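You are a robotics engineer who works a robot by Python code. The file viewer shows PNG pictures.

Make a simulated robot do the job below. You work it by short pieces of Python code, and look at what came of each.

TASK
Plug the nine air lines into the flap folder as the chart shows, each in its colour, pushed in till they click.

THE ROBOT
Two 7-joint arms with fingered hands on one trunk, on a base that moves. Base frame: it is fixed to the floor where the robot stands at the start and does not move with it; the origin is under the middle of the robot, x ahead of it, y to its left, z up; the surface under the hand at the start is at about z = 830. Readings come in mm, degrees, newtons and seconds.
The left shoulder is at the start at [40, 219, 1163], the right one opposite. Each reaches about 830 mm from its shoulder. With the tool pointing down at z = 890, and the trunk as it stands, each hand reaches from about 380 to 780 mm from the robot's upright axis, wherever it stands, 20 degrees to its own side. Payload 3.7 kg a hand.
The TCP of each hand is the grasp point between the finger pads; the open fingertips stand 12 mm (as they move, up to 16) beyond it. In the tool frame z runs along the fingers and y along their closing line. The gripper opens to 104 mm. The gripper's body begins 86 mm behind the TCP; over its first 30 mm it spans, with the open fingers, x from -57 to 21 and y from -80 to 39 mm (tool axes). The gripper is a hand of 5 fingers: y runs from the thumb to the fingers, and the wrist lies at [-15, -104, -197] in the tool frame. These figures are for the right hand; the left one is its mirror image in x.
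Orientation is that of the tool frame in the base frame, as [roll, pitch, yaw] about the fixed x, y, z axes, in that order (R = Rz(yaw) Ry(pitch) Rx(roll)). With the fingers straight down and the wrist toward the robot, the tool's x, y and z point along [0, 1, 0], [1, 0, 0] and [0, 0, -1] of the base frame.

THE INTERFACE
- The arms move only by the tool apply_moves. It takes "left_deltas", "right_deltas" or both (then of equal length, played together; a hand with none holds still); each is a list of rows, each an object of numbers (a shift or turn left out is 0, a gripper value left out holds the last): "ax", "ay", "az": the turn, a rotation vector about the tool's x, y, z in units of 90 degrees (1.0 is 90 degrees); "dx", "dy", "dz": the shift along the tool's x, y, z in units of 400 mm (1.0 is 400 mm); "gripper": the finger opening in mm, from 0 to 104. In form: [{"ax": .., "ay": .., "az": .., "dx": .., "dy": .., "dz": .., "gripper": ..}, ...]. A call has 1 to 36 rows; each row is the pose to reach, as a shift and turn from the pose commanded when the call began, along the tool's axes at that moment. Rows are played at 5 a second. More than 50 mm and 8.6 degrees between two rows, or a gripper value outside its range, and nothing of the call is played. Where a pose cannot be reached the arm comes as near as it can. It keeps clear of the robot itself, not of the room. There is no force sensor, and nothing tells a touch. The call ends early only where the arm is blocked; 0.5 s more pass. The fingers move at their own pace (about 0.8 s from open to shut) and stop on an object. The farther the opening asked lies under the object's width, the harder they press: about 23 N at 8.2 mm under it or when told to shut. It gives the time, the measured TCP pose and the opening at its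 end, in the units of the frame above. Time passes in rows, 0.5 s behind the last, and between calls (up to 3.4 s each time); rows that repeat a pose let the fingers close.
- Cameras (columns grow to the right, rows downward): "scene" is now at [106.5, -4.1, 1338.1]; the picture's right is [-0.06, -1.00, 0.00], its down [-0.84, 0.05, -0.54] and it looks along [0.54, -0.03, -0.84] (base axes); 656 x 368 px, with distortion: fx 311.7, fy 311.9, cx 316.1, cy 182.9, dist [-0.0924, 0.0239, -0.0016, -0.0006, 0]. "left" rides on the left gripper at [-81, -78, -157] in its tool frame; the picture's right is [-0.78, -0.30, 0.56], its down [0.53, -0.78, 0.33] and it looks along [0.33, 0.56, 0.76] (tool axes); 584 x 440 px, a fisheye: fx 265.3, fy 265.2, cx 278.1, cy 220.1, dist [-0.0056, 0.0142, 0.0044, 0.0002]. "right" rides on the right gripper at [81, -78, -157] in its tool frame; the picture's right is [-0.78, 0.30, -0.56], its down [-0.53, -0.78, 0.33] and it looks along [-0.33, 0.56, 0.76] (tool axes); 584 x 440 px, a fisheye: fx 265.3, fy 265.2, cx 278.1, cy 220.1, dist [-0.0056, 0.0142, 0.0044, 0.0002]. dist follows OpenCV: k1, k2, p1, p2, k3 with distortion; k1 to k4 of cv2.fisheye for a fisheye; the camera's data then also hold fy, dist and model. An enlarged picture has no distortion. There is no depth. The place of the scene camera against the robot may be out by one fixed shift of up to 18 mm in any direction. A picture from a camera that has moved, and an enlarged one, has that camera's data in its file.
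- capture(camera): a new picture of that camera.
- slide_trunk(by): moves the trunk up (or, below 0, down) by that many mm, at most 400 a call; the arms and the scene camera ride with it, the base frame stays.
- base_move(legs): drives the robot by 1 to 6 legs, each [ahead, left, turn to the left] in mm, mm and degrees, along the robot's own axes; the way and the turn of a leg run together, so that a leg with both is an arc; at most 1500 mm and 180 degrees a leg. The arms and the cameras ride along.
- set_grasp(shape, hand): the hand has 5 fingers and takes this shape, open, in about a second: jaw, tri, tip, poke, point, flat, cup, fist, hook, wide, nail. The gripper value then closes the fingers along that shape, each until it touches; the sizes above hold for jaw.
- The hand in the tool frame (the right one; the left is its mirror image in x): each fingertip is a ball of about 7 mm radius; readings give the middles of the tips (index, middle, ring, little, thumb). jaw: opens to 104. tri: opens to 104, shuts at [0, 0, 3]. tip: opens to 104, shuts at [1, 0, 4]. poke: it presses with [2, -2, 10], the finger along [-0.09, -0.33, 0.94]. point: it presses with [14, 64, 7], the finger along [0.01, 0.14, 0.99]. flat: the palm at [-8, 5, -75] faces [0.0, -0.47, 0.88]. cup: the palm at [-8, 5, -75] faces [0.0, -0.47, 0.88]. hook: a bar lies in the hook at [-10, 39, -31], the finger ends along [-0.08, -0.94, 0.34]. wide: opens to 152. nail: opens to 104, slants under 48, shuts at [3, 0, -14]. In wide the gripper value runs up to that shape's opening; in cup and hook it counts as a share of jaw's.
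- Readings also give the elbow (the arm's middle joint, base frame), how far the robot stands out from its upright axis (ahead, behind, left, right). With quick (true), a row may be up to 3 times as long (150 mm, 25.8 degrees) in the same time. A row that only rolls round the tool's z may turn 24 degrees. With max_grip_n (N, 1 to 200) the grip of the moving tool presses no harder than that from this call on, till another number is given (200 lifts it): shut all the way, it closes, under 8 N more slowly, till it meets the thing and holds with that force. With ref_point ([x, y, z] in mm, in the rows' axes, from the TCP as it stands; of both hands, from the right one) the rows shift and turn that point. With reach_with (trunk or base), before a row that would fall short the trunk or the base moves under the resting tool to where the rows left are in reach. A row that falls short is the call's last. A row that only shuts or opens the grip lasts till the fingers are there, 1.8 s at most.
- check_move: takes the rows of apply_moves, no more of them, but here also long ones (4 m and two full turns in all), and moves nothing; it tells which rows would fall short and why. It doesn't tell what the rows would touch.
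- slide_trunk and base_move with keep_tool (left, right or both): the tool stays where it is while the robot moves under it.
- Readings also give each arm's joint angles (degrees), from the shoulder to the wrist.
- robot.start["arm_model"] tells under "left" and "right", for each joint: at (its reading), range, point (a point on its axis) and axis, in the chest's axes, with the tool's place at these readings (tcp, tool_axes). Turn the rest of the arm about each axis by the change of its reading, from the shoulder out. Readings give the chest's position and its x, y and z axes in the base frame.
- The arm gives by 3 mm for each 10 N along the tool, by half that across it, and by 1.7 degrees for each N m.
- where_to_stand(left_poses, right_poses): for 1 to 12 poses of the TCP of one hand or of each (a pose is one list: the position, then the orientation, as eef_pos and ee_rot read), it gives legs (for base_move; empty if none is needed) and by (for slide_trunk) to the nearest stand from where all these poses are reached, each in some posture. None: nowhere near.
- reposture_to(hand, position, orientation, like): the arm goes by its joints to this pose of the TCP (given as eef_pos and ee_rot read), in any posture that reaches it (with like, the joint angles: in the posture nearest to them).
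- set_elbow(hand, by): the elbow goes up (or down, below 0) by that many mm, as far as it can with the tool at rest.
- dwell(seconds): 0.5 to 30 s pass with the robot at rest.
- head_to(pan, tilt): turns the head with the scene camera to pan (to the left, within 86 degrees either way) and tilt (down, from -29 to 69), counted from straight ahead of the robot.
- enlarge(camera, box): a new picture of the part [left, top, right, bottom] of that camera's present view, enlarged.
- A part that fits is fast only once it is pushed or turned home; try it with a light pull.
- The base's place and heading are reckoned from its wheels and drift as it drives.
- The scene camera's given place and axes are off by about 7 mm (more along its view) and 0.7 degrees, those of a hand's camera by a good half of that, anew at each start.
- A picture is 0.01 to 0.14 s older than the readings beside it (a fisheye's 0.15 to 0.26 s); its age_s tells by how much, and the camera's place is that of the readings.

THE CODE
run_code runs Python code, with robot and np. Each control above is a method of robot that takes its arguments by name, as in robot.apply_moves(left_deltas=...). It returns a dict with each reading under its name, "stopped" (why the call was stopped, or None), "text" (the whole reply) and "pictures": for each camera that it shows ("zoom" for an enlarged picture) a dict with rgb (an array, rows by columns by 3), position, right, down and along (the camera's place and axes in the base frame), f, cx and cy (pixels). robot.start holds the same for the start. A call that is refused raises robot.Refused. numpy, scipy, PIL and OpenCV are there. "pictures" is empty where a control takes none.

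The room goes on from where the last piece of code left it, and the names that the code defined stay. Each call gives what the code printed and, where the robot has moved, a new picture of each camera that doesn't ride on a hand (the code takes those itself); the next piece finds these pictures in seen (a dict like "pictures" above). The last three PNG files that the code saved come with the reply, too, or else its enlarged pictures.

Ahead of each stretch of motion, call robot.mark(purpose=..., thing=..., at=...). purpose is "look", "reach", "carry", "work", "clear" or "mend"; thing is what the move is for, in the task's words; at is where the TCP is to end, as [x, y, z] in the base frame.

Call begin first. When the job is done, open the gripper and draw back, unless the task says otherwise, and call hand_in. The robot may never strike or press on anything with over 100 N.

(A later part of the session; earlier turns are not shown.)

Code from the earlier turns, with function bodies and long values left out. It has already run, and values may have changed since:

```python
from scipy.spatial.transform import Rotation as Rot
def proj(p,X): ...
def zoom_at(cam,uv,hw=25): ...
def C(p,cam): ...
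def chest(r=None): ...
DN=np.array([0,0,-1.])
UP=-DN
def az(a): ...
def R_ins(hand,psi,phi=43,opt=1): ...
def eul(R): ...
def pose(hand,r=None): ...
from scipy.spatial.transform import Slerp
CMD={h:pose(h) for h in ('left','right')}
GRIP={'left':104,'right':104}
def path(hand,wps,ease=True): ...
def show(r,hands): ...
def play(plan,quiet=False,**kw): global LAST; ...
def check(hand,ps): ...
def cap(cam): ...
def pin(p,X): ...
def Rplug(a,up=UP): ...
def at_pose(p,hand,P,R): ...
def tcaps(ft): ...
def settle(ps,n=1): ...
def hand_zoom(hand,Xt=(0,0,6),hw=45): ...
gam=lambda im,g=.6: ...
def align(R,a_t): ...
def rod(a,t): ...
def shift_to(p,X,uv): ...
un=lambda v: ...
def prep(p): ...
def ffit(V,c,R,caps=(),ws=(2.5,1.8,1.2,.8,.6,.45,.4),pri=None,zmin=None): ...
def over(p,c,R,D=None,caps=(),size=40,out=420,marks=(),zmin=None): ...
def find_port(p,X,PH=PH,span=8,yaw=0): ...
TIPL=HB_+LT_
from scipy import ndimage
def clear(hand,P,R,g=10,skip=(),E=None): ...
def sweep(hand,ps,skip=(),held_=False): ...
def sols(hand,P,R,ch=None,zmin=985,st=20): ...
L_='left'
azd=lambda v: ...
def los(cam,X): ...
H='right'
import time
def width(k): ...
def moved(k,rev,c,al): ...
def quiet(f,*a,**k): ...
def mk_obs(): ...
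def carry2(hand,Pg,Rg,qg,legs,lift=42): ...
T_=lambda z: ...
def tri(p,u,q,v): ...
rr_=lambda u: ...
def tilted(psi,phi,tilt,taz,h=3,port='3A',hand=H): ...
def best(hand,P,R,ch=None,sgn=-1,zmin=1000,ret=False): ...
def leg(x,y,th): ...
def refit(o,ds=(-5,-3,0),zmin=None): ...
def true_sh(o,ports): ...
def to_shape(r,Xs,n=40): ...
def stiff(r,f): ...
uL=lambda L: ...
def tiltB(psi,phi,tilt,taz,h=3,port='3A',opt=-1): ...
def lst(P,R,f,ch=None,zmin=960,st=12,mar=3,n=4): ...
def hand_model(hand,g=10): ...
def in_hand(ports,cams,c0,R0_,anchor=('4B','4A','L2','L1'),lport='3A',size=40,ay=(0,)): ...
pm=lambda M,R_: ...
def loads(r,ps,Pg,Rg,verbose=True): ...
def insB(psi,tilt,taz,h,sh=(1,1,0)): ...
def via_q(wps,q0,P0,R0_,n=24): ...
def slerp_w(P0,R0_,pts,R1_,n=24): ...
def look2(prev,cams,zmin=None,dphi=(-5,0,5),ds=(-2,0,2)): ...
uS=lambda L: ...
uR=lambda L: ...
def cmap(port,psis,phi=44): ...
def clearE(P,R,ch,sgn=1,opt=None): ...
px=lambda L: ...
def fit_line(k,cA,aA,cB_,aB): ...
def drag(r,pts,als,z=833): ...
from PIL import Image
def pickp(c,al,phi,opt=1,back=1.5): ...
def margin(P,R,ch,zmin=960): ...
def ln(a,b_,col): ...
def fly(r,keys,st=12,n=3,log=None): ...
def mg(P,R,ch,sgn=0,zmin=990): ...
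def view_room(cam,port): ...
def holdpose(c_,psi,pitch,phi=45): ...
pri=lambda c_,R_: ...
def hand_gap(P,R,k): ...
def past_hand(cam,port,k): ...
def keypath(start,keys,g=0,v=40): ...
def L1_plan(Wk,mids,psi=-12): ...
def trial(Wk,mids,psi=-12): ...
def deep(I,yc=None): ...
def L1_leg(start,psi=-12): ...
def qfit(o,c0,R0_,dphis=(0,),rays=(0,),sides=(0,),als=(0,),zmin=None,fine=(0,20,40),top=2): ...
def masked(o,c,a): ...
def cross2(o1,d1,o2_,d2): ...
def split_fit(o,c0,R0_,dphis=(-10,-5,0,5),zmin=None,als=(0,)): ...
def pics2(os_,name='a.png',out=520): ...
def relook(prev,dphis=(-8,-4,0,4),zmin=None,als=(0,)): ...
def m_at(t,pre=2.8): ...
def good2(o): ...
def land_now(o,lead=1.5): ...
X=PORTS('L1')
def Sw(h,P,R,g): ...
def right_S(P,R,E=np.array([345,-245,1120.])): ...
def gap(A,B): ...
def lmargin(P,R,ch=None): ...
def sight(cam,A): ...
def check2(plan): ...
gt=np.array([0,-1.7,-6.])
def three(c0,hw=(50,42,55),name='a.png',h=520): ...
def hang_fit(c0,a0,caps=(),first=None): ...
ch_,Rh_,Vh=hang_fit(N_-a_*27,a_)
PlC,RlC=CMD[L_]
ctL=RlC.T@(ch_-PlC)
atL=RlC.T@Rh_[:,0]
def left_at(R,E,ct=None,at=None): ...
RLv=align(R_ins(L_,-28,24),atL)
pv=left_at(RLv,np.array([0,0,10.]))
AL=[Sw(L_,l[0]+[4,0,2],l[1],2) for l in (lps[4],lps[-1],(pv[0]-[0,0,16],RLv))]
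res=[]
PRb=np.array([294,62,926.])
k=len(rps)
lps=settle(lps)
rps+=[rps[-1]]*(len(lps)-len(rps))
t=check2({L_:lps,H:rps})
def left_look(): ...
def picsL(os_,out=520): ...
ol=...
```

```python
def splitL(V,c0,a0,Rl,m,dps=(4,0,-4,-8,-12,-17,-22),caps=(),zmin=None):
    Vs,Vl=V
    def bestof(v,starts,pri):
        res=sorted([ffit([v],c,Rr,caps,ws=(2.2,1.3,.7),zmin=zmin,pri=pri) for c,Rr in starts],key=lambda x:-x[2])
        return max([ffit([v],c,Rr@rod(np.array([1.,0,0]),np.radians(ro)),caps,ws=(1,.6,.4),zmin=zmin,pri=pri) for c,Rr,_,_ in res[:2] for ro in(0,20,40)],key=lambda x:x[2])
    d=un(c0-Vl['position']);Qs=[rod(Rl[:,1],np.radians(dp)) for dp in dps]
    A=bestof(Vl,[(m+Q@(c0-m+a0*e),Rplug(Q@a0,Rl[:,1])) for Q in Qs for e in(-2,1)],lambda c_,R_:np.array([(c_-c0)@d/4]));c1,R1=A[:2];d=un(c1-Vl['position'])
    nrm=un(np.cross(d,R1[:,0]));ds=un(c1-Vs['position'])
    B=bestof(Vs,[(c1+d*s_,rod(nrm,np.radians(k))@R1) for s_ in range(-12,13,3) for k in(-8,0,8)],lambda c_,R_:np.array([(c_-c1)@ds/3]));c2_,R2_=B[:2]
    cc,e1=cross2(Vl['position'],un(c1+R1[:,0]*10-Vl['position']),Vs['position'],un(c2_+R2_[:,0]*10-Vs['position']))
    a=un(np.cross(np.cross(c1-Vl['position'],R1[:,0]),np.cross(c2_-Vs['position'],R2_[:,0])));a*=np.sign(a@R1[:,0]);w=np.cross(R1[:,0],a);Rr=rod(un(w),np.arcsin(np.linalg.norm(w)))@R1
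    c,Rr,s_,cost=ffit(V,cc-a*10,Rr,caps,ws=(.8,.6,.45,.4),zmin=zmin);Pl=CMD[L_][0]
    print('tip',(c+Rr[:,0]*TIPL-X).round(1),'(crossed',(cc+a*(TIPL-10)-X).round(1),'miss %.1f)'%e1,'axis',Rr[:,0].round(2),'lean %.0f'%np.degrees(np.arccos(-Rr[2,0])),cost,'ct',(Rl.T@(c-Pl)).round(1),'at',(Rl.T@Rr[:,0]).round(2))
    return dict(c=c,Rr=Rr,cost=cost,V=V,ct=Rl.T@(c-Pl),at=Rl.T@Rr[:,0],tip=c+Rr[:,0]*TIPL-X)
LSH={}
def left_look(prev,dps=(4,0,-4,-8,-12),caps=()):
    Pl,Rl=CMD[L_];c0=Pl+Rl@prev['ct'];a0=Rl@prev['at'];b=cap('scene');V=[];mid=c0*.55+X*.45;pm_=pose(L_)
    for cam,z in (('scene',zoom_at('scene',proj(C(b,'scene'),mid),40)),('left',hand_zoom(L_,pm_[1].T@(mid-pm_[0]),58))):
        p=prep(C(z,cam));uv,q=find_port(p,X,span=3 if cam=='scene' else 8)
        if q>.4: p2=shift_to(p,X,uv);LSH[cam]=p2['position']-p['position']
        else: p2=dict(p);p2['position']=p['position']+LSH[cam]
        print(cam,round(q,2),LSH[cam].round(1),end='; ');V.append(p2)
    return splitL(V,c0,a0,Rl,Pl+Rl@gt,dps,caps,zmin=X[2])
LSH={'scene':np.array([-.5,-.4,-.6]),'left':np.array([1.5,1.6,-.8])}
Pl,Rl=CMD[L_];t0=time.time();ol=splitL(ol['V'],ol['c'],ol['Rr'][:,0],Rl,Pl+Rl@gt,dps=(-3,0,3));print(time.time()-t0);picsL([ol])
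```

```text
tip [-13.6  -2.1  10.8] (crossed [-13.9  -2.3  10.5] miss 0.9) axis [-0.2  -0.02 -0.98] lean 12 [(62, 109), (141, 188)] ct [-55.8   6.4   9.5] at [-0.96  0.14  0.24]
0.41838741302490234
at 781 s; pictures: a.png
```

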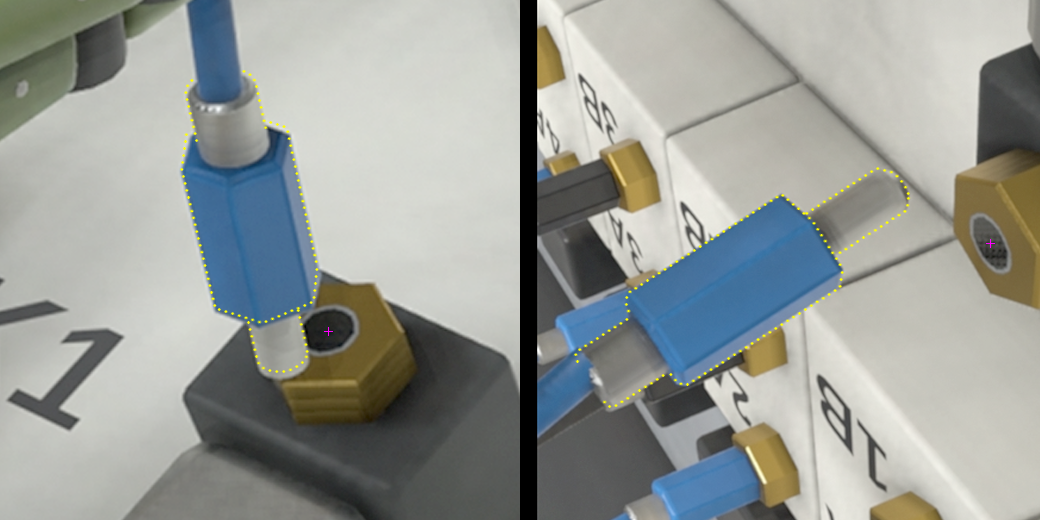

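```python
robot.mark(purpose='carry',thing='blue air line plug, by its tube, into the mouth of port L1',at=[float(v) for v in pv[0]-[0,0,14]])
r=robot.set_elbow(hand=H,by=100);LAST=r;show(r,[H])
def goodL(o): return all(x>.42*y for x,y in o['cost'])
outs=[];o=left_look(ol);outs.append(o);Rl=CMD[L_][1];landed=False
for k in range(3):
    if not goodL(o) or -o['Rr'][2,0]<np.cos(np.radians(24)): break
    if np.linalg.norm(o['tip'][:2])<2.5 and o['tip'][2]<6 and k:
        a_=o['Rr'][:,0];ps=[left_at(Rl,E_,o['ct'],o['at']) for E_ in (np.array([0,0,2.]),np.array([0,0,1.]),np.array([0,0,-1.]),np.array([0,0,-1.])+a_*2,np.array([0,0,-1.])+a_*4)]
        r=play({L_:ps});landed=True;o=left_look(o,dps=(3,0,-3));outs.append(o);break
    r=play({L_:settle(path(L_,[left_at(Rl,np.array([0,0,3.8]),o['ct'],o['at'])+(7,)]))});o=left_look(o,dps=(3,0,-3,-7));outs.append(o)
print(landed);picsL(outs[-3:],out=460)
```

```text
right t 782.2 pos [297.2  61.1 926.4] err [ 3.2 -0.9  0.4] rot err 0.16 gap 22.8 q [  73.  -11. -112.   97.    8. -100.   40.] elbow [325.4, -211.5, 1122.0] chest z 1217.8
scene 0.87 [-0.5 -0.5 -0.6]; left 0.79 [ 1.4  1.6 -0.8]; tip [-28.6  17.8  19.7] (crossed [-29.2  18.   19.2] miss 0.1) axis [-0.39  0.22 -0.89] lean 27 [(13, 114), (66, 227)] ct [-56.   -1.2  -6.9] at [-1.    0.02 -0.05]
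False
at 782 s; pictures: scene, a.png
```

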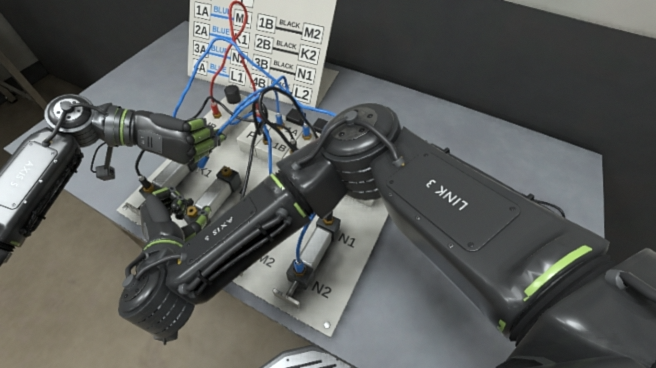

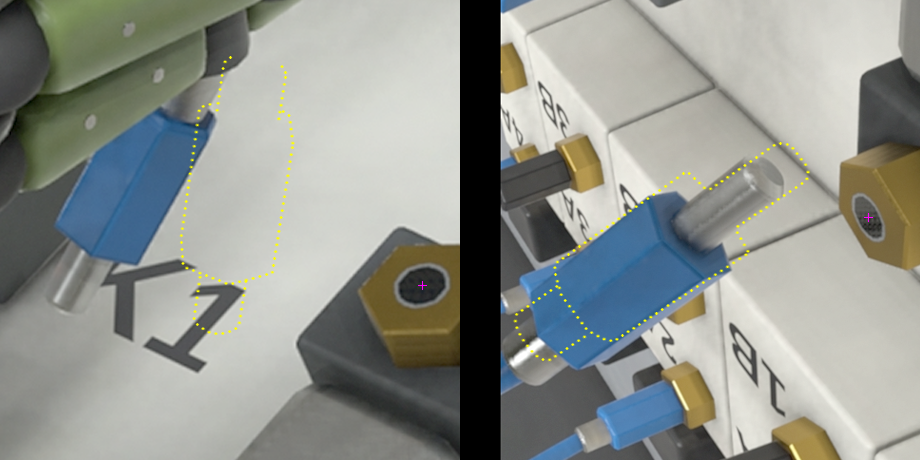

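```python
Pl,Rl=CMD[L_];m=Pl+Rl@gt;aa=Rl@np.array([-np.cos(np.radians(20)),0,-np.sin(np.radians(20))]);g0=dict(ct=Rl.T@(m+aa*58-Pl),at=Rl.T@aa)
ol=left_look(g0,dps=(12,6,0,-6,-12,-18));picsL([ol],out=560)
s=cap('scene');Image.fromarray(gam(zoom_at('scene',(275,135),100)['rgb'],.85)).resize((1312,736),Image.LANCZOS).save('b.png');print(np.array(LAST['left_fingertips'])[[0,4]].ravel())
```

```text
scene 0.87 [-0.4 -0.5 -0.5]; left 0.76 [ 1.4  1.5 -0.8]; tip [-46.1  33.3  33.8] (crossed [-45.7  33.3  33.8] miss 2.7) axis [-0.6   0.4  -0.69] lean 46 [(27, 124), (34, 237)] ct [-54.3  -5.1 -24.3] at [-0.92 -0.05 -0.38]
[-2.1  3.6  4.6 -1.1 -7.1  4.2]
at 782 s; pictures: a.png, b.png
```

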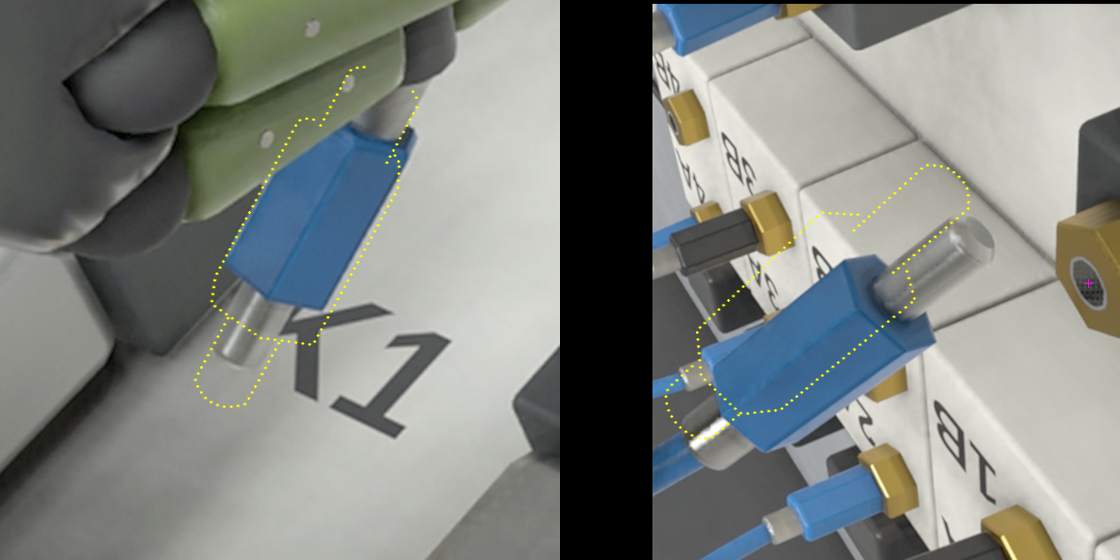

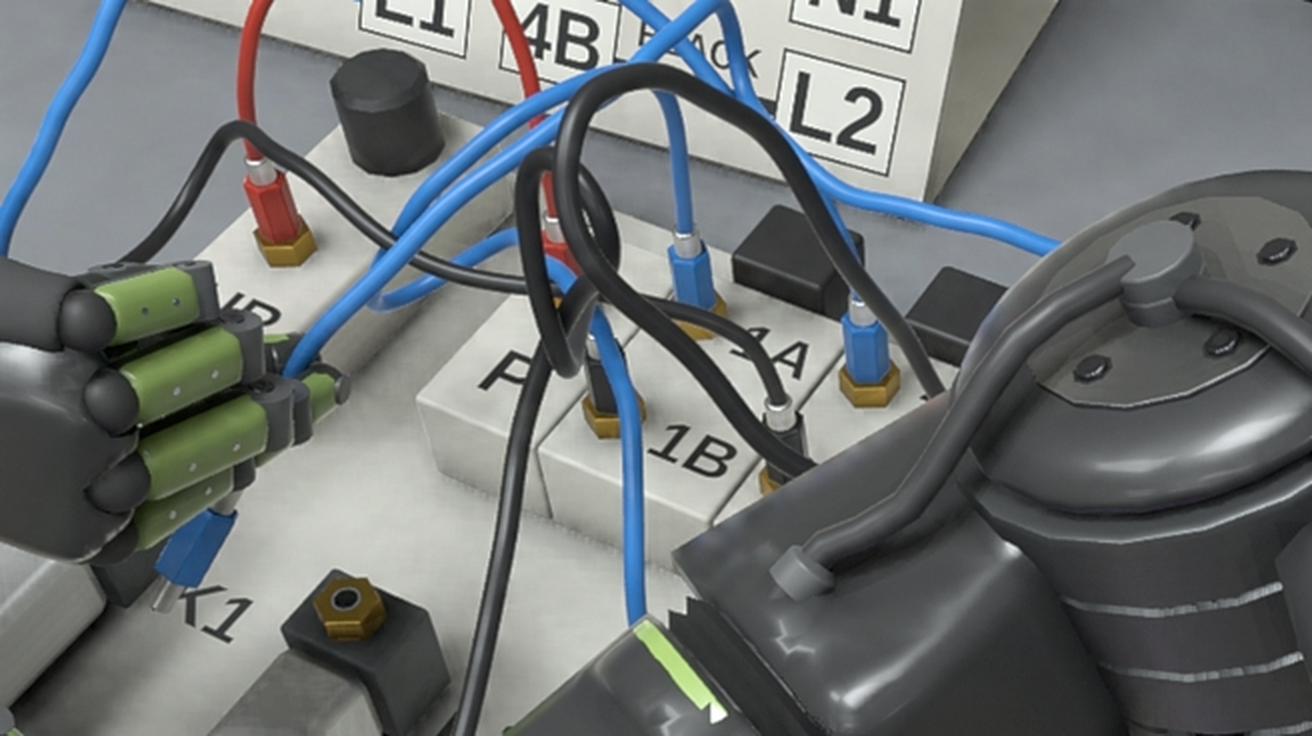

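```python
def unover(v,o,uv,out=560,size=36):
    c,R=o['c'],o['Rr'];ppm=v['f']/((c-v['position'])@v['R'][:,2]);u0=pin(v,(c+R[:,0]*8)[None])[0];s=out/(2*size*ppm);return (np.array(uv,float)-out/2)/s+u0
V=ol['V'];N_,e1=tri(V[0],unover(V[0],ol,(236,360)),V[1],unover(V[1],ol,(974-560,238)));F_,e2=tri(V[0],unover(V[0],ol,(378,138)),V[1],unover(V[1],ol,(748-560,402)));print(N_-X,e1,e2,np.linalg.norm(N_-F_))
a_=un(N_-F_);ol=splitL(V,N_-a_*27,a_,Rl,N_-a_*27,dps=(-3,0,3));picsL([ol],out=560);print(azd(ol['Rr'][:,0]))
```

```text
[-39.01  34.57  32.95] 0.8983515552655655 2.29917261669302 38.8989735486573
tip [-39.3  35.   32.7] (crossed [-39.3  35.1  32.7] miss 0.2) axis [-0.57  0.42 -0.7 ] lean 45 [(85, 121), (178, 234)] ct [-53.3  -9.  -19.7] at [-0.93 -0.08 -0.36]
143.82229847564648
at 782 s; pictures: a.png
```

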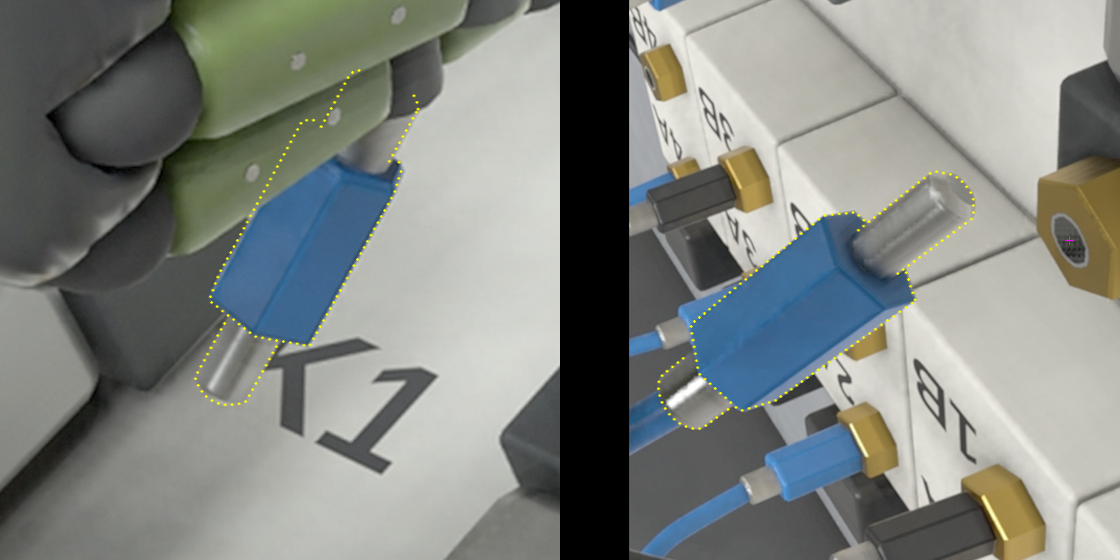

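```python
ctL,atL=ol['ct'],ol['at'];gc=np.array([0,-2.5,-3.]);dV=np.linalg.norm(ctL-gc);print(dV)
mV=np.array([0,-.5,3.5]);shR=np.array([1.2,-1.3,1.5])
def Vpose(V0,n,R,off=10.6,g=5): return (V0-n*off-R@mV-shR,R,g)
for pitL in (40,50,60,70):
  for psL in (-20,-32):
    R=R_ins(L_,psL,pitL);Cc=np.array([428,56,975.]);P=Cc-R@gc;c_=P+R@ctL;a_=R@atL;out=[]
    for pitR in (20,28):
        Rr_=R_ins(H,-22,pitR);n=un(np.cross(a_,Rr_[:,1]));n*=np.sign(n@Rr_[:,2]);pv_=Vpose(c_,n,Rr_,18)
        SR=right_S(pv_[0],Rr_);A=Sw(L_,P,R,2);pg=gap(np.array([np.r_[c_+a_*s_,7.7 if s_<14 else 3.5] for s_ in(-12,0,12,20,26)]),SR)
        out.append((pitR,int(gap(A,SR)),int(pg),int(mg(pv_[0],Rr_,chest(),-1)[0])))
    print(pitL,psL,'lean %.0f az %.0f'%(np.degrees(np.arccos(-a_[2])),azd(a_)),c_.round(),'arch',int(clear(L_,P,R,2)[2]),'reach',int(lmargin(P,R)),out)
```

```text
56.20137270889264
40 -20 lean 61 az 155 [386.  78. 945.] arch 44 reach 57 [(20, 2, 20, 9), (28, -7, 21, 11)]
40 -32 lean 61 az 143 [392.  86. 945.] arch 40 reach 49 [(20, 1, 19, 7), (28, -6, 21, 10)]
50 -20 lean 71 az 155 [382.  80. 954.] arch 42 reach 49 [(20, 13, 18, 8), (28, 4, 19, 10)]
50 -32 lean 71 az 143 [388.  89. 954.] arch 38 reach 44 [(20, 15, 17, 7), (28, 5, 18, 9)]
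60 -20 lean 81 az 155 [379.  81. 963.] arch 38 reach 49 [(20, 18, 16, 9), (28, 15, 17, 10)]
60 -32 lean 81 az 143 [385.  90. 963.] arch 36 reach 37 [(20, 29, 14, 7), (28, 19, 16, 9)]
70 -20 lean 91 az 155 [378.  81. 972.] arch 35 reach 40 [(20, 24, 13, 9), (28, 19, 15, 11)]
70 -32 lean 91 az 143 [384.  91. 972.] arch 34 reach 31 [(20, 37, 12, 8), (28, 32, 14, 10)]
at 782 s; pictures: none, as the robot has not moved
```

```python
RLa=R_ins(L_,-20,58);Ca=np.array([438,48,978.]);PLa=Ca-RLa@gc;c_=PLa+RLa@ctL;a_=RLa@atL;RRa=R_ins(H,-15,25);n=un(np.cross(a_,RRa[:,1]));n*=np.sign(n@RRa[:,2]);print(c_.round(),a_.round(2),n.round(2))
pw=Vpose(c_+a_*48,n,RRa,20)
lps=path(L_,[(PLa,RLa,0,8)]);rps=[CMD[H]+(22,)]*2+path(H,[pw+(18,)]);n_=max(len(lps),len(rps))+1;lps+=[lps[-1]]*(n_-len(lps));rps+=[rps[-1]]*(n_-len(rps))
print(n_,pw[0].round(),[int(gap(Sw(L_,l[0]+[2,0,2],l[1],2),right_S(r_[0],r_[1]))) for l,r_ in zip(lps,rps)],[int(gap(np.array([np.r_[l[0]+l[1]@(ctL+atL*s_),7.7] for s_ in(-12,0,12,24)]),right_S(r_[0],r_[1]))) for l,r_ in zip(lps,rps)]);sweep(L_,lps);t=check2({L_:lps,H:rps});print(t)
if 'every row' in t:
    robot.mark(purpose='mend',thing='blue air line plug, to brace it with the right fingertips',at=[float(v) for v in pw[0]])
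    r=play({L_:lps,H:rps});ol=left_look(ol,dps=(12,8,4,0,-4));picsL([ol],out=560);three(c_,name='b.png');print(np.array(LAST['right_fingertips'])[[0,4]].ravel(),np.array(LAST['left_fingertips'])[[0,4]].ravel())
```

```text
[389.  73. 964.] [-0.89  0.41 -0.19] [ 0.18 -0.05 -0.98]
8 [339.  96. 975.] [48, 61, 66, 57, 47, 34, 20, 20] [75, 72, 60, 50, 44, 40, 37, 37]
hard  82 91 93 94 96 96 96 96
plugs 50 68 86 99 99 99 99 99
arch  40 45 40 34 29 29 29 29
tips  38 35 31 28 24 24 24 24
every row is in reach
left 
left t 784.3 pos [440.   40.8 977.4] err [ 1.36 -4.31  1.94] rot err 0.50 gap 0.0 q [ 69.  25. -63.  69. -72.  77.  68.] elbow [94.7, 206.4, 1119.6] chest z 1217.7
right t 784.3 pos [340.6  94.  975.1] err [ 1.75 -1.97  0.51] rot err 0.22 gap 7.3 q [  65.  -13.  -95.   85.   -4. -101.   21.] elbow [300.4, -209.7, 1085.5] chest z 1217.7
scene 0.91 [-0.5 -0.4 -0.5]; left 0.87 [ 0.6  0.6 -0. ]; tip [-44.4  10.7  75.1] (crossed [-44.4  10.7  75.4] miss 0.2) axis [-0.88  0.47 -0.11] lean 84 [(19, 147), (28, 203)] ct [-48.4  -3.8 -15.2] at [-0.89 -0.14 -0.43]
[  1.    9.6   3.8  -0.7 -10.7   2.9] [-2.1  3.6  4.6  0.2 -7.6  4.2]
at 786 s; pictures: scene, a.png, b.png
```

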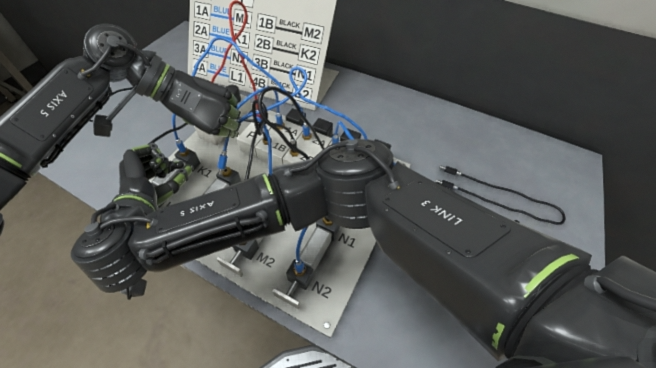

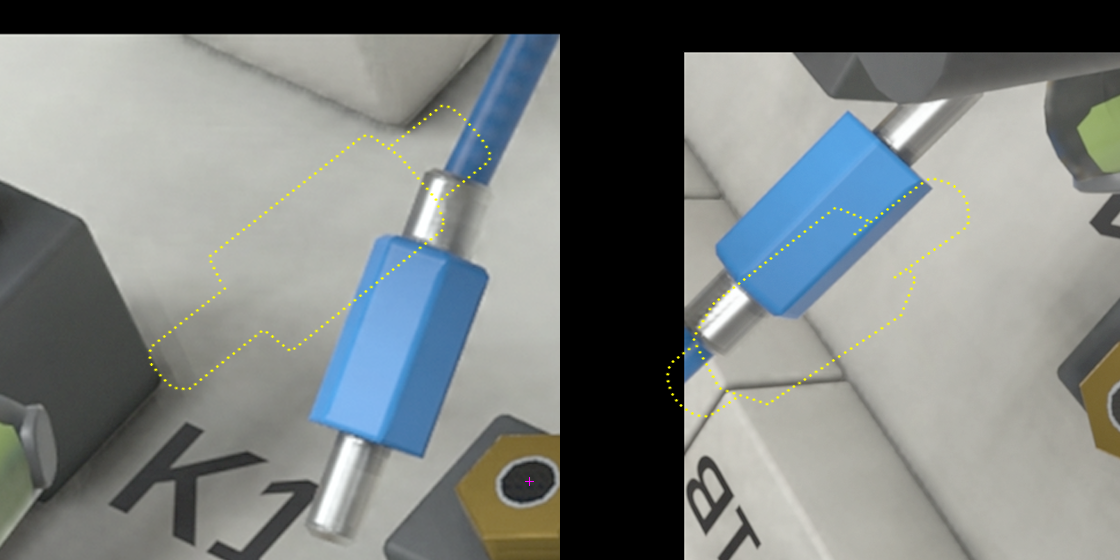

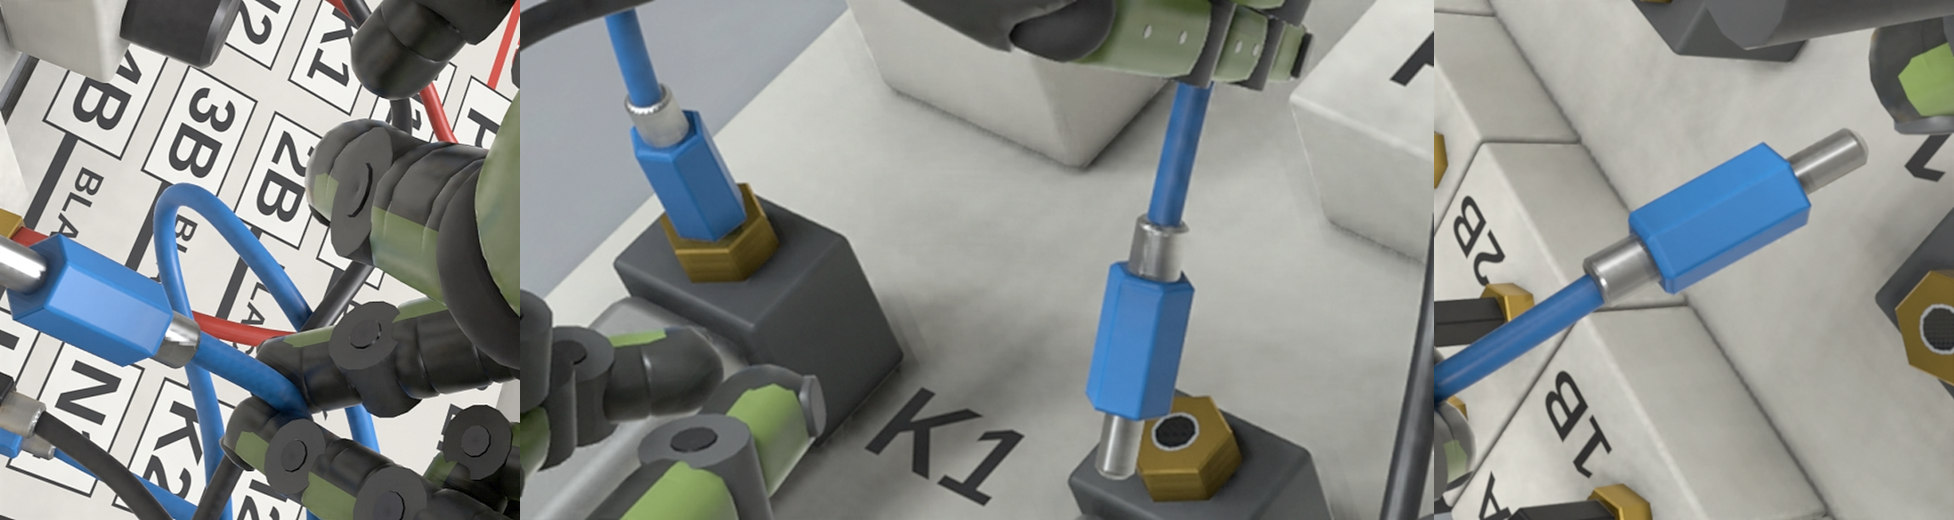

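```python
def blue_mask(im):
    r,g,b=[im[...,i].astype(float) for i in range(3)];return (b>r+45)&(b>g+20)
def coarse(V,c0,rad=34):
    """middle and axis of the blue body from its pixels in two views, by a grid search"""
    M=[ndimage.distance_transform_edt(blue_mask(v['rgb'])) for v in V];G=c0+np.stack(np.meshgrid(*[np.arange(-rad,rad+.1,2.)]*3),-1).reshape(-1,3);sc=np.full(len(G),99.)
    for v,m in zip(V,M):
        uv=pin(v,G);ppm=v['f']/((G-v['position'])@v['R'][:,2]);ok=(uv[:,0]>0)&(uv[:,1]>0)&(uv[:,0]<m.shape[1]-1)&(uv[:,1]<m.shape[0]-1);d=np.zeros(len(G));d[ok]=m[uv[ok,1].astype(int),uv[ok,0].astype(int)]/ppm[ok];sc=np.minimum(sc,d)
    K=G[sc>4.2];return K.mean(0),len(K)
def look3(c0,cams3=('scene','left'),hw=(46,66,55),rcaps=True):
    P,R=CMD[H];pm_=pose(L_);b=cap('scene');V=[];mid=c0*.7+X*.3
    for cam in cams3:
        z=zoom_at('scene',proj(C(b,'scene'),mid),hw[0]) if cam=='scene' else hand_zoom(L_,pm_[1].T@(mid-pm_[0]),hw[1]) if cam==L_ else at_pose(hand_zoom(H,R.T@(mid-P),hw[2]),H,P,R)
        p=prep(C(z,cam));uv,q=find_port(p,X,span=2 if cam=='scene' else 6)
        if q>(.55 if cam!=H else .33): p2=shift_to(p,X,uv);LSH[cam]=p2['position']-p['position']
        else: p2=dict(p);p2['position']=p['position']+LSH.get(cam,0)
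        print(cam,round(q,2),np.round(LSH.get(cam,0),1),end='; ');V.append(p2)
    return V
Pl,Rl=CMD[L_];Cc=Pl+Rl@gc;V=look3(np.array([405,55,932.]));c1,nk=coarse(V,np.array([402,58,934.]));print(c1,nk,np.linalg.norm(c1-Cc))
ol=splitL(V,c1,un(c1-Cc),Rl,c1,dps=(-6,0,6));picsL([ol],out=560);print(azd(ol['Rr'][:,0]),ol['c'],np.linalg.norm(ol['c']-Cc))
```

```text
scene 0.7 [-0.4 -0.5 -0.6]; left 0.91 [ 1.4  2.1 -0.5]; [397.69  53.86 935.41] 111 58.93376676015383
tip [-32.7 -10.6  31.2] (crossed [-32.6 -10.5  31.3] miss 0.4) axis [-0.62  0.12 -0.78] lean 39 [(93, 111), (146, 164)] ct [-54.9   5.7  11.5] at [-0.94  0.1   0.33]
169.14245175078938 [398.7   53.61 936.58] 57.37160672444524
at 786 s; pictures: a.png
```

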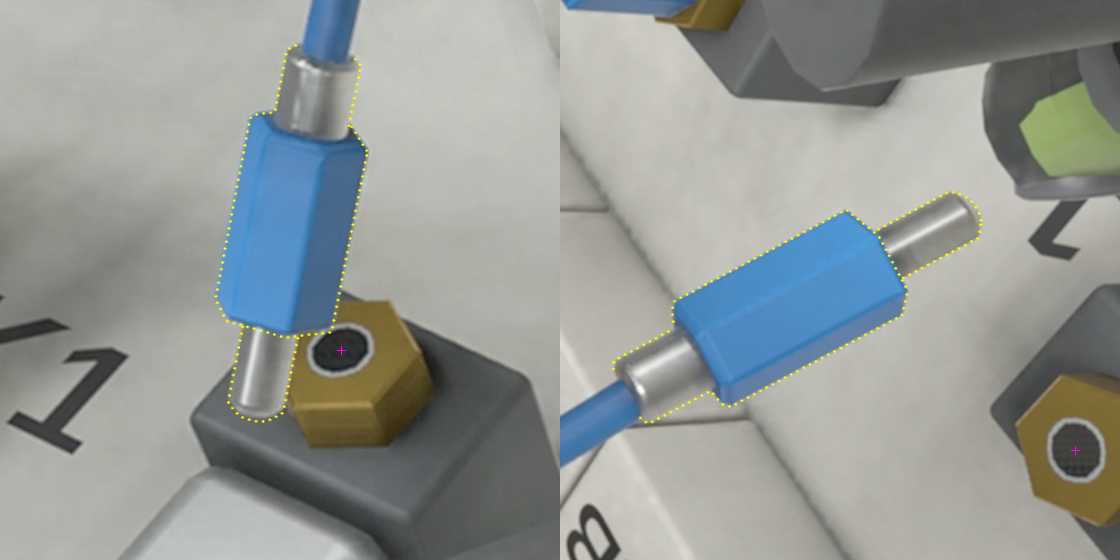

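```python
c_,a_=ol['c'],ol['Rr'][:,0];RRa=R_ins(H,-12,27);n=un(np.cross(a_,RRa[:,1]));n*=np.sign(n@RRa[:,2])
p1=Vpose(c_+a_*8,n,RRa,40);p2=Vpose(c_,n,RRa,19);rps=settle(keypath(CMD[H],[p1[:2],p2[:2]],g=5,v=14))
A=Sw(L_,CMD[L_][0]+[2,-3,2],CMD[L_][1],2);PLG=np.array([np.r_[c_+a_*s_,7.7 if abs(s_)<14 else 4] for s_ in(-40,-30,-20,-12,0,12,20,26)])
print(len(rps),p2[0].round(),[int(gap(A,right_S(r_[0],r_[1]))) for r_ in rps],[int(gap(PLG,right_S(r_[0],r_[1]))) for r_ in rps]);sweep(H,rps);t=check(H,rps);print(t)
def tips_caps():
    P,R=CMD[H];P=P+LSH.get(H,0);ft=np.array(LAST[H+'_fingertips']);return [(P+R@a,P+R@b,r_) for a,b,r_ in tcaps(ft)],[P+R@ft[0],P+R@ft[4]]
def fit3(c0,a0,cams3=('scene','left',H),rng=3,zmin=None,leans=(0,)):
    V=look3(c0,cams3);caps,T=tips_caps();Rl=CMD[L_][1];y=CMD[H][1][:,1]
    res=sorted([ffit(V,c0+d,Rplug(rod(y,np.radians(k))@a0,y),caps,ws=(2.5,1.8,1.2,.7),zmin=zmin) for k in leans for d in np.vstack([np.zeros(3),np.eye(3)*rng,-np.eye(3)*rng])],key=lambda x:-x[2])
    c,Rr,s_,cost=max([ffit(V,c,Rr@rod(np.array([1.,0,0]),np.radians(ro)),caps,ws=(1,.7,.5,.4),zmin=zmin) for c,Rr,_,_ in res[:3] for ro in(0,20,40)],key=lambda x:x[2]);a=Rr[:,0]
    n=un(np.cross(a,y));n*=np.sign(n@CMD[H][1][:,2]);M=(T[0]+T[1])/2;yy=np.cross(n,a);yy*=np.sign(yy@y)
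    print('\n plug',c.round(1),'tip',(c+a*TIPL-X).round(1),'axis',a.round(2),'lean %.0f'%np.degrees(np.arccos(-a[2])),cost,'| beyond %.1f along %.1f side %.1f'%((c-M)@n,(M-c)@a,(c-M)@yy),'sep %.1f'%np.linalg.norm(T[0]-T[1]),'clamp dist %.1f'%np.linalg.norm(CMD[L_][0]+Rl@gc-c))
    Image.fromarray(np.hstack([over(v,c,Rr,caps=caps,out=520,size=38,marks=[X]+T,zmin=zmin) for v in V])).save('a.png');return dict(c=c,Rr=Rr,a=a,V=V,cost=cost,M=M,n=n,tip=c+a*TIPL-X)
LSH[H]=shR.copy()
if 'every row' in t:
    robot.mark(purpose='reach',thing='blue air line plug, to brace it',at=[float(v) for v in p2[0]])
    r=play({H:rps});f3=fit3(c_,a_,leans=(-6,0,6))
```

```text
6 [380.  59. 949.] [30, 41, 48, 42, 37, 37] [67, 58, 49, 37, 26, 26]
hard  82 78 77 75 66 66
plugs 90 78 70 65 63 63
arch  70 65 54 48 44 44
tips  87 85 80 80 84 84
every row is in reach
right 
right t 787.1 pos [382.1  58.  947.8] err [ 1.96 -1.11 -0.87] rot err 0.31 gap 7.4 q [ 61.  -1. -93.  94.  -8. -94.  19.] elbow [336.4, -270.4, 1063.2] chest z 1218.2
scene 0.69 [-0.4 -0.5 -0.5]; left 0.9 [ 1.3  2.  -0.5]; right 0.53 [ 1.1 -1.4  2.4]; 
 plug [396.9  53.  936.5] tip [-35.1 -11.3  31.6] axis [-0.64  0.11 -0.76] lean 41 [(40, 53), (20, 63), (100, 127)] | beyond 18.5 along -1.1 side -0.9 sep 20.4 clamp dist 58.6
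at 787 s; pictures: scene, a.png
```

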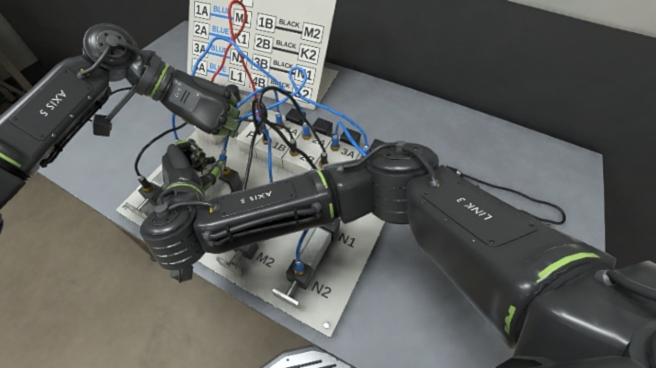

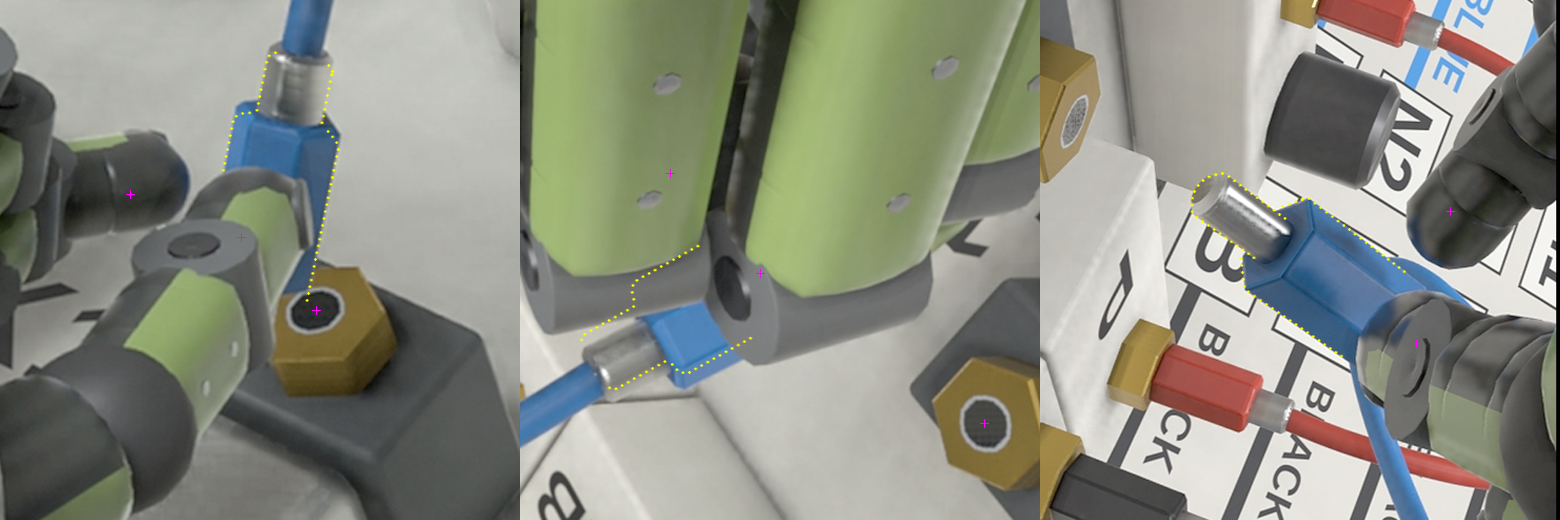

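```python
Pl,Rl=CMD[L_];Ce=c_-a_*57.4;ge=Rl.T@(Ce-Pl);print(ge.round(1));shR=np.array([1.5,-1.3,1.6]);f=az(-11);RLf=R_ins(L_,-30,62);sl=Slerp([0,1],Rot.from_matrix([Rl,RLf]));t0_=39.
u_=lambda t:f*np.sin(np.radians(t))+UP*np.cos(np.radians(t));n_t=lambda t:f*np.cos(np.radians(t))-UP*np.sin(np.radians(t))
Vend=X+[0,0,27+7.];lps=[CMD[L_]+(0,)]*2;rps=[Vpose(c_,n_t(t0_),RRa,14),Vpose(c_,n_t(t0_),RRa,10.3)];e0=Ce-(c_+57.4*u_(t0_))
for s_ in np.linspace(0,1,10)[1:]:
    V0=c_+(Vend-c_)*s_+[0,0,4*np.sin(np.pi*s_)];t=t0_+(8-t0_)*s_;R=sl(s_).as_matrix();lps.append((V0+57.2*u_(t)+e0*(1-s_)-R@ge,R,0));rps.append(Vpose(V0,n_t(t0_*(1-s_)),RRa,10.3))
lps=settle(lps);rps=settle(rps)
print([int(gap(Sw(L_,l[0]+[2,-2,1.5],l[1],2),right_S(r_[0]+shR,r_[1]))) for l,r_ in zip(lps,rps)]);sweep(H,rps);sweep(L_,lps);t=check2({L_:lps,H:rps});print(t)
if 'every row' in t:
    robot.mark(purpose='carry',thing='blue air line plug upright above port L1',at=[float(v) for v in rps[-1][0]])
    r=play({L_:lps,H:rps});print(np.array(LAST['left_fingertips'])[[0,4]].ravel());f3=fit3(Vend,DN,cams3=('scene',H),leans=(-8,0,8));three(Vend,name='b.png')
```

```text
[-1.  -0.1 -7.2]
[34, 34, 35, 35, 35, 35, 35, 34, 33, 31, 29, 29]
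hard  62 58 57 55 53 50 47 44 40 36 32 32
plugs 61 60 60 61 61 61 61 61 60 57 55 55
arch  42 40 41 43 44 45 46 45 44 43 42 42
tips  82 80 79 78 77 76 75 75 75 75 75 75
hard  96 96 97 98 99 99 97 96 94 91 88 88
plugs 99 99 99 99 99 99 99 99 99 99 99 99
arch  29 29 30 31 32 34 35 37 38 40 41 41
tips  24 24 25 26 28 29 31 33 34 35 37 37
every row is in reach
left 
left t 789.9 pos [427.   61.7 970.5] err [ 0.84 -1.96  1.23] rot err 0.21 gap 0.0 q [ 72.  21. -65.  57. -70.  90.  57.] elbow [115.3, 191.0, 1136.3] chest z 1219.7
right t 789.9 pos [400.7  70.2 917.6] err [ 0.54 -1.58 -0.95] rot err 0.28 gap 6.1 q [ 58.  -2. -93.  86. -10. -87.  20.] elbow [326.0, -268.2, 1054.1] chest z 1219.7
[-2.1  3.6  4.6  0.2 -7.6  4.2]
scene 0.51 [-0.4 -0.5 -0.5]; right 0.44 [ 0.5 -1.6  1.1]; 
 plug [419.4  72.2 917.2] tip [4.  6.2 5.8] axis [-0.03  0.05 -1.  ] lean 3 [(27, 48), (87, 130)] | beyond 14.4 along 0.1 side 6.2 sep 19.4 clamp dist 55.4
at 790 s; pictures: scene, a.png, b.png
```

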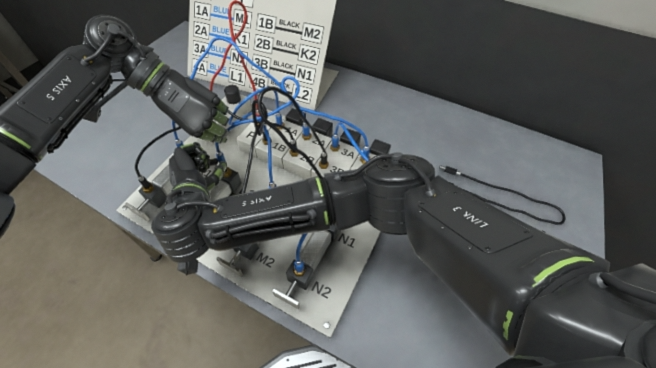

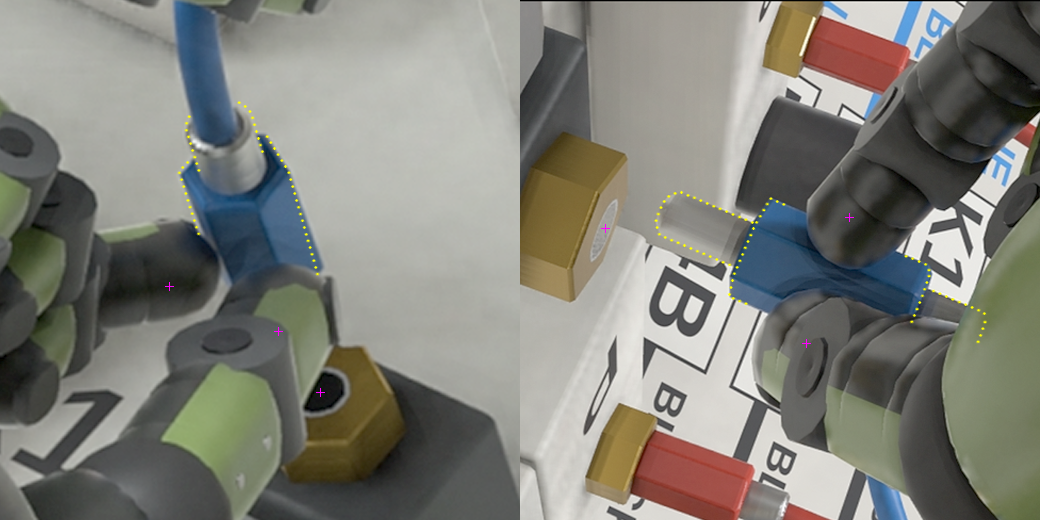

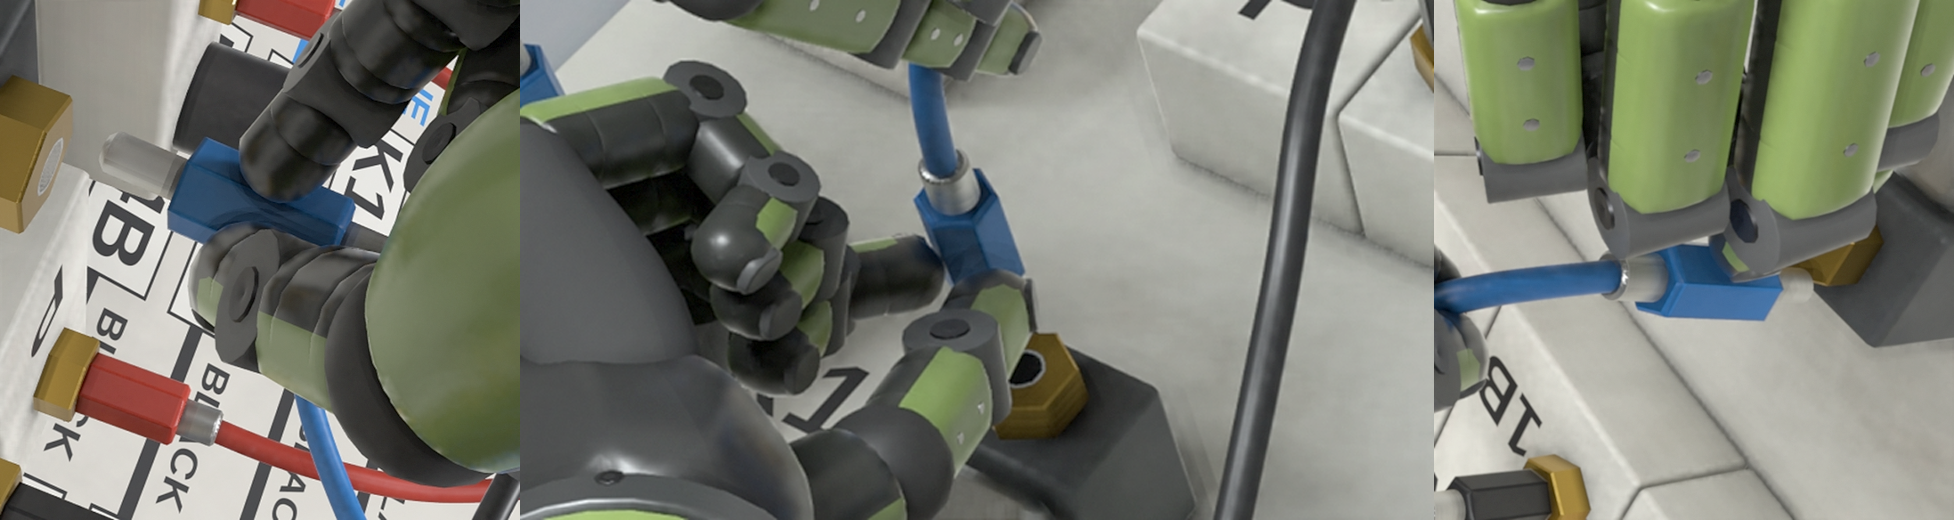

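```python
def both(d,n=None,sett=1):
    d=np.array(d,float);n=n or max(1,int(np.ceil(np.linalg.norm(d)/4)));return {h:settle([(CMD[h][0]+d*(k+1)/n,CMD[h][1],GRIP[h]) for k in range(n)],sett) for h in (L_,H)}
def knuckle_caps():
    P,R=CMD[H];P=P+LSH[H];S=hand_model(H,6);return [(P+R@S[i,:3],P+R@S[i+1,:3],S[i,3]+.5) for i in (17,18,20,26,27,29)]
_tc=tips_caps
def tips_caps():
    c,T=_tc();return c+knuckle_caps(),T
f3=fit3(f3['c'],f3['a'],leans=(-3,3),rng=2);im1=np.array(Image.open('a.png'))
d=np.array([0,0,3.2])-f3['tip'];print(d)
if np.linalg.norm(d)<12:
    r=play(both(d));f3=fit3(f3['c']+d,f3['a'],leans=(-3,3),rng=2);Image.fromarray(np.vstack([im1,np.array(Image.open('a.png'))])).save('a.png')
```

```text
scene 0.53 [-0.4 -0.5 -0.5]; left 0.25 [ 1.3  2.  -0.5]; right 0.43 [ 0.5 -1.6  1.1]; 
 plug [421.4  72.7 916.9] tip [8.4 7.1 5.6] axis [ 0.06  0.07 -1.  ] lean 5 [(33, 50), (65, 107), (76, 111)] | beyond 16.2 along -1.7 side 7.0 sep 19.4 clamp dist 55.6
[-8.36 -7.12 -2.36]
left t 791.2 pos [419.4  55.2 967.9] err [ 1.6  -1.35  1.  ] rot err 0.14 gap 0.0 q [ 71.  23. -65.  62. -70.  88.  59.] elbow [107.9, 197.0, 1130.9] chest z 1219.7
right t 791.2 pos [393.3  63.  916. ] err [ 1.5  -1.66 -0.19] rot err 0.23 gap 4.2 q [ 58.  -1. -94.  88. -11. -89.  20.] elbow [326.9, -272.5, 1049.6] chest z 1219.7
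scene 0.27 [-0.4 -0.5 -0.5]; left 0.47 [ 1.3  2.  -0.5]; right 0.36 [ 0.6 -1.6  1.3]; 
 plug [414.3  66.9 913.6] tip [2.1 1.6 2.3] axis [ 0.09  0.08 -0.99] lean 7 [(31, 48), (63, 105), (50, 110)] | beyond 16.4 along -3.1 side 8.0 sep 20.3 clamp dist 56.6
at 791 s; pictures: scene, a.png
```

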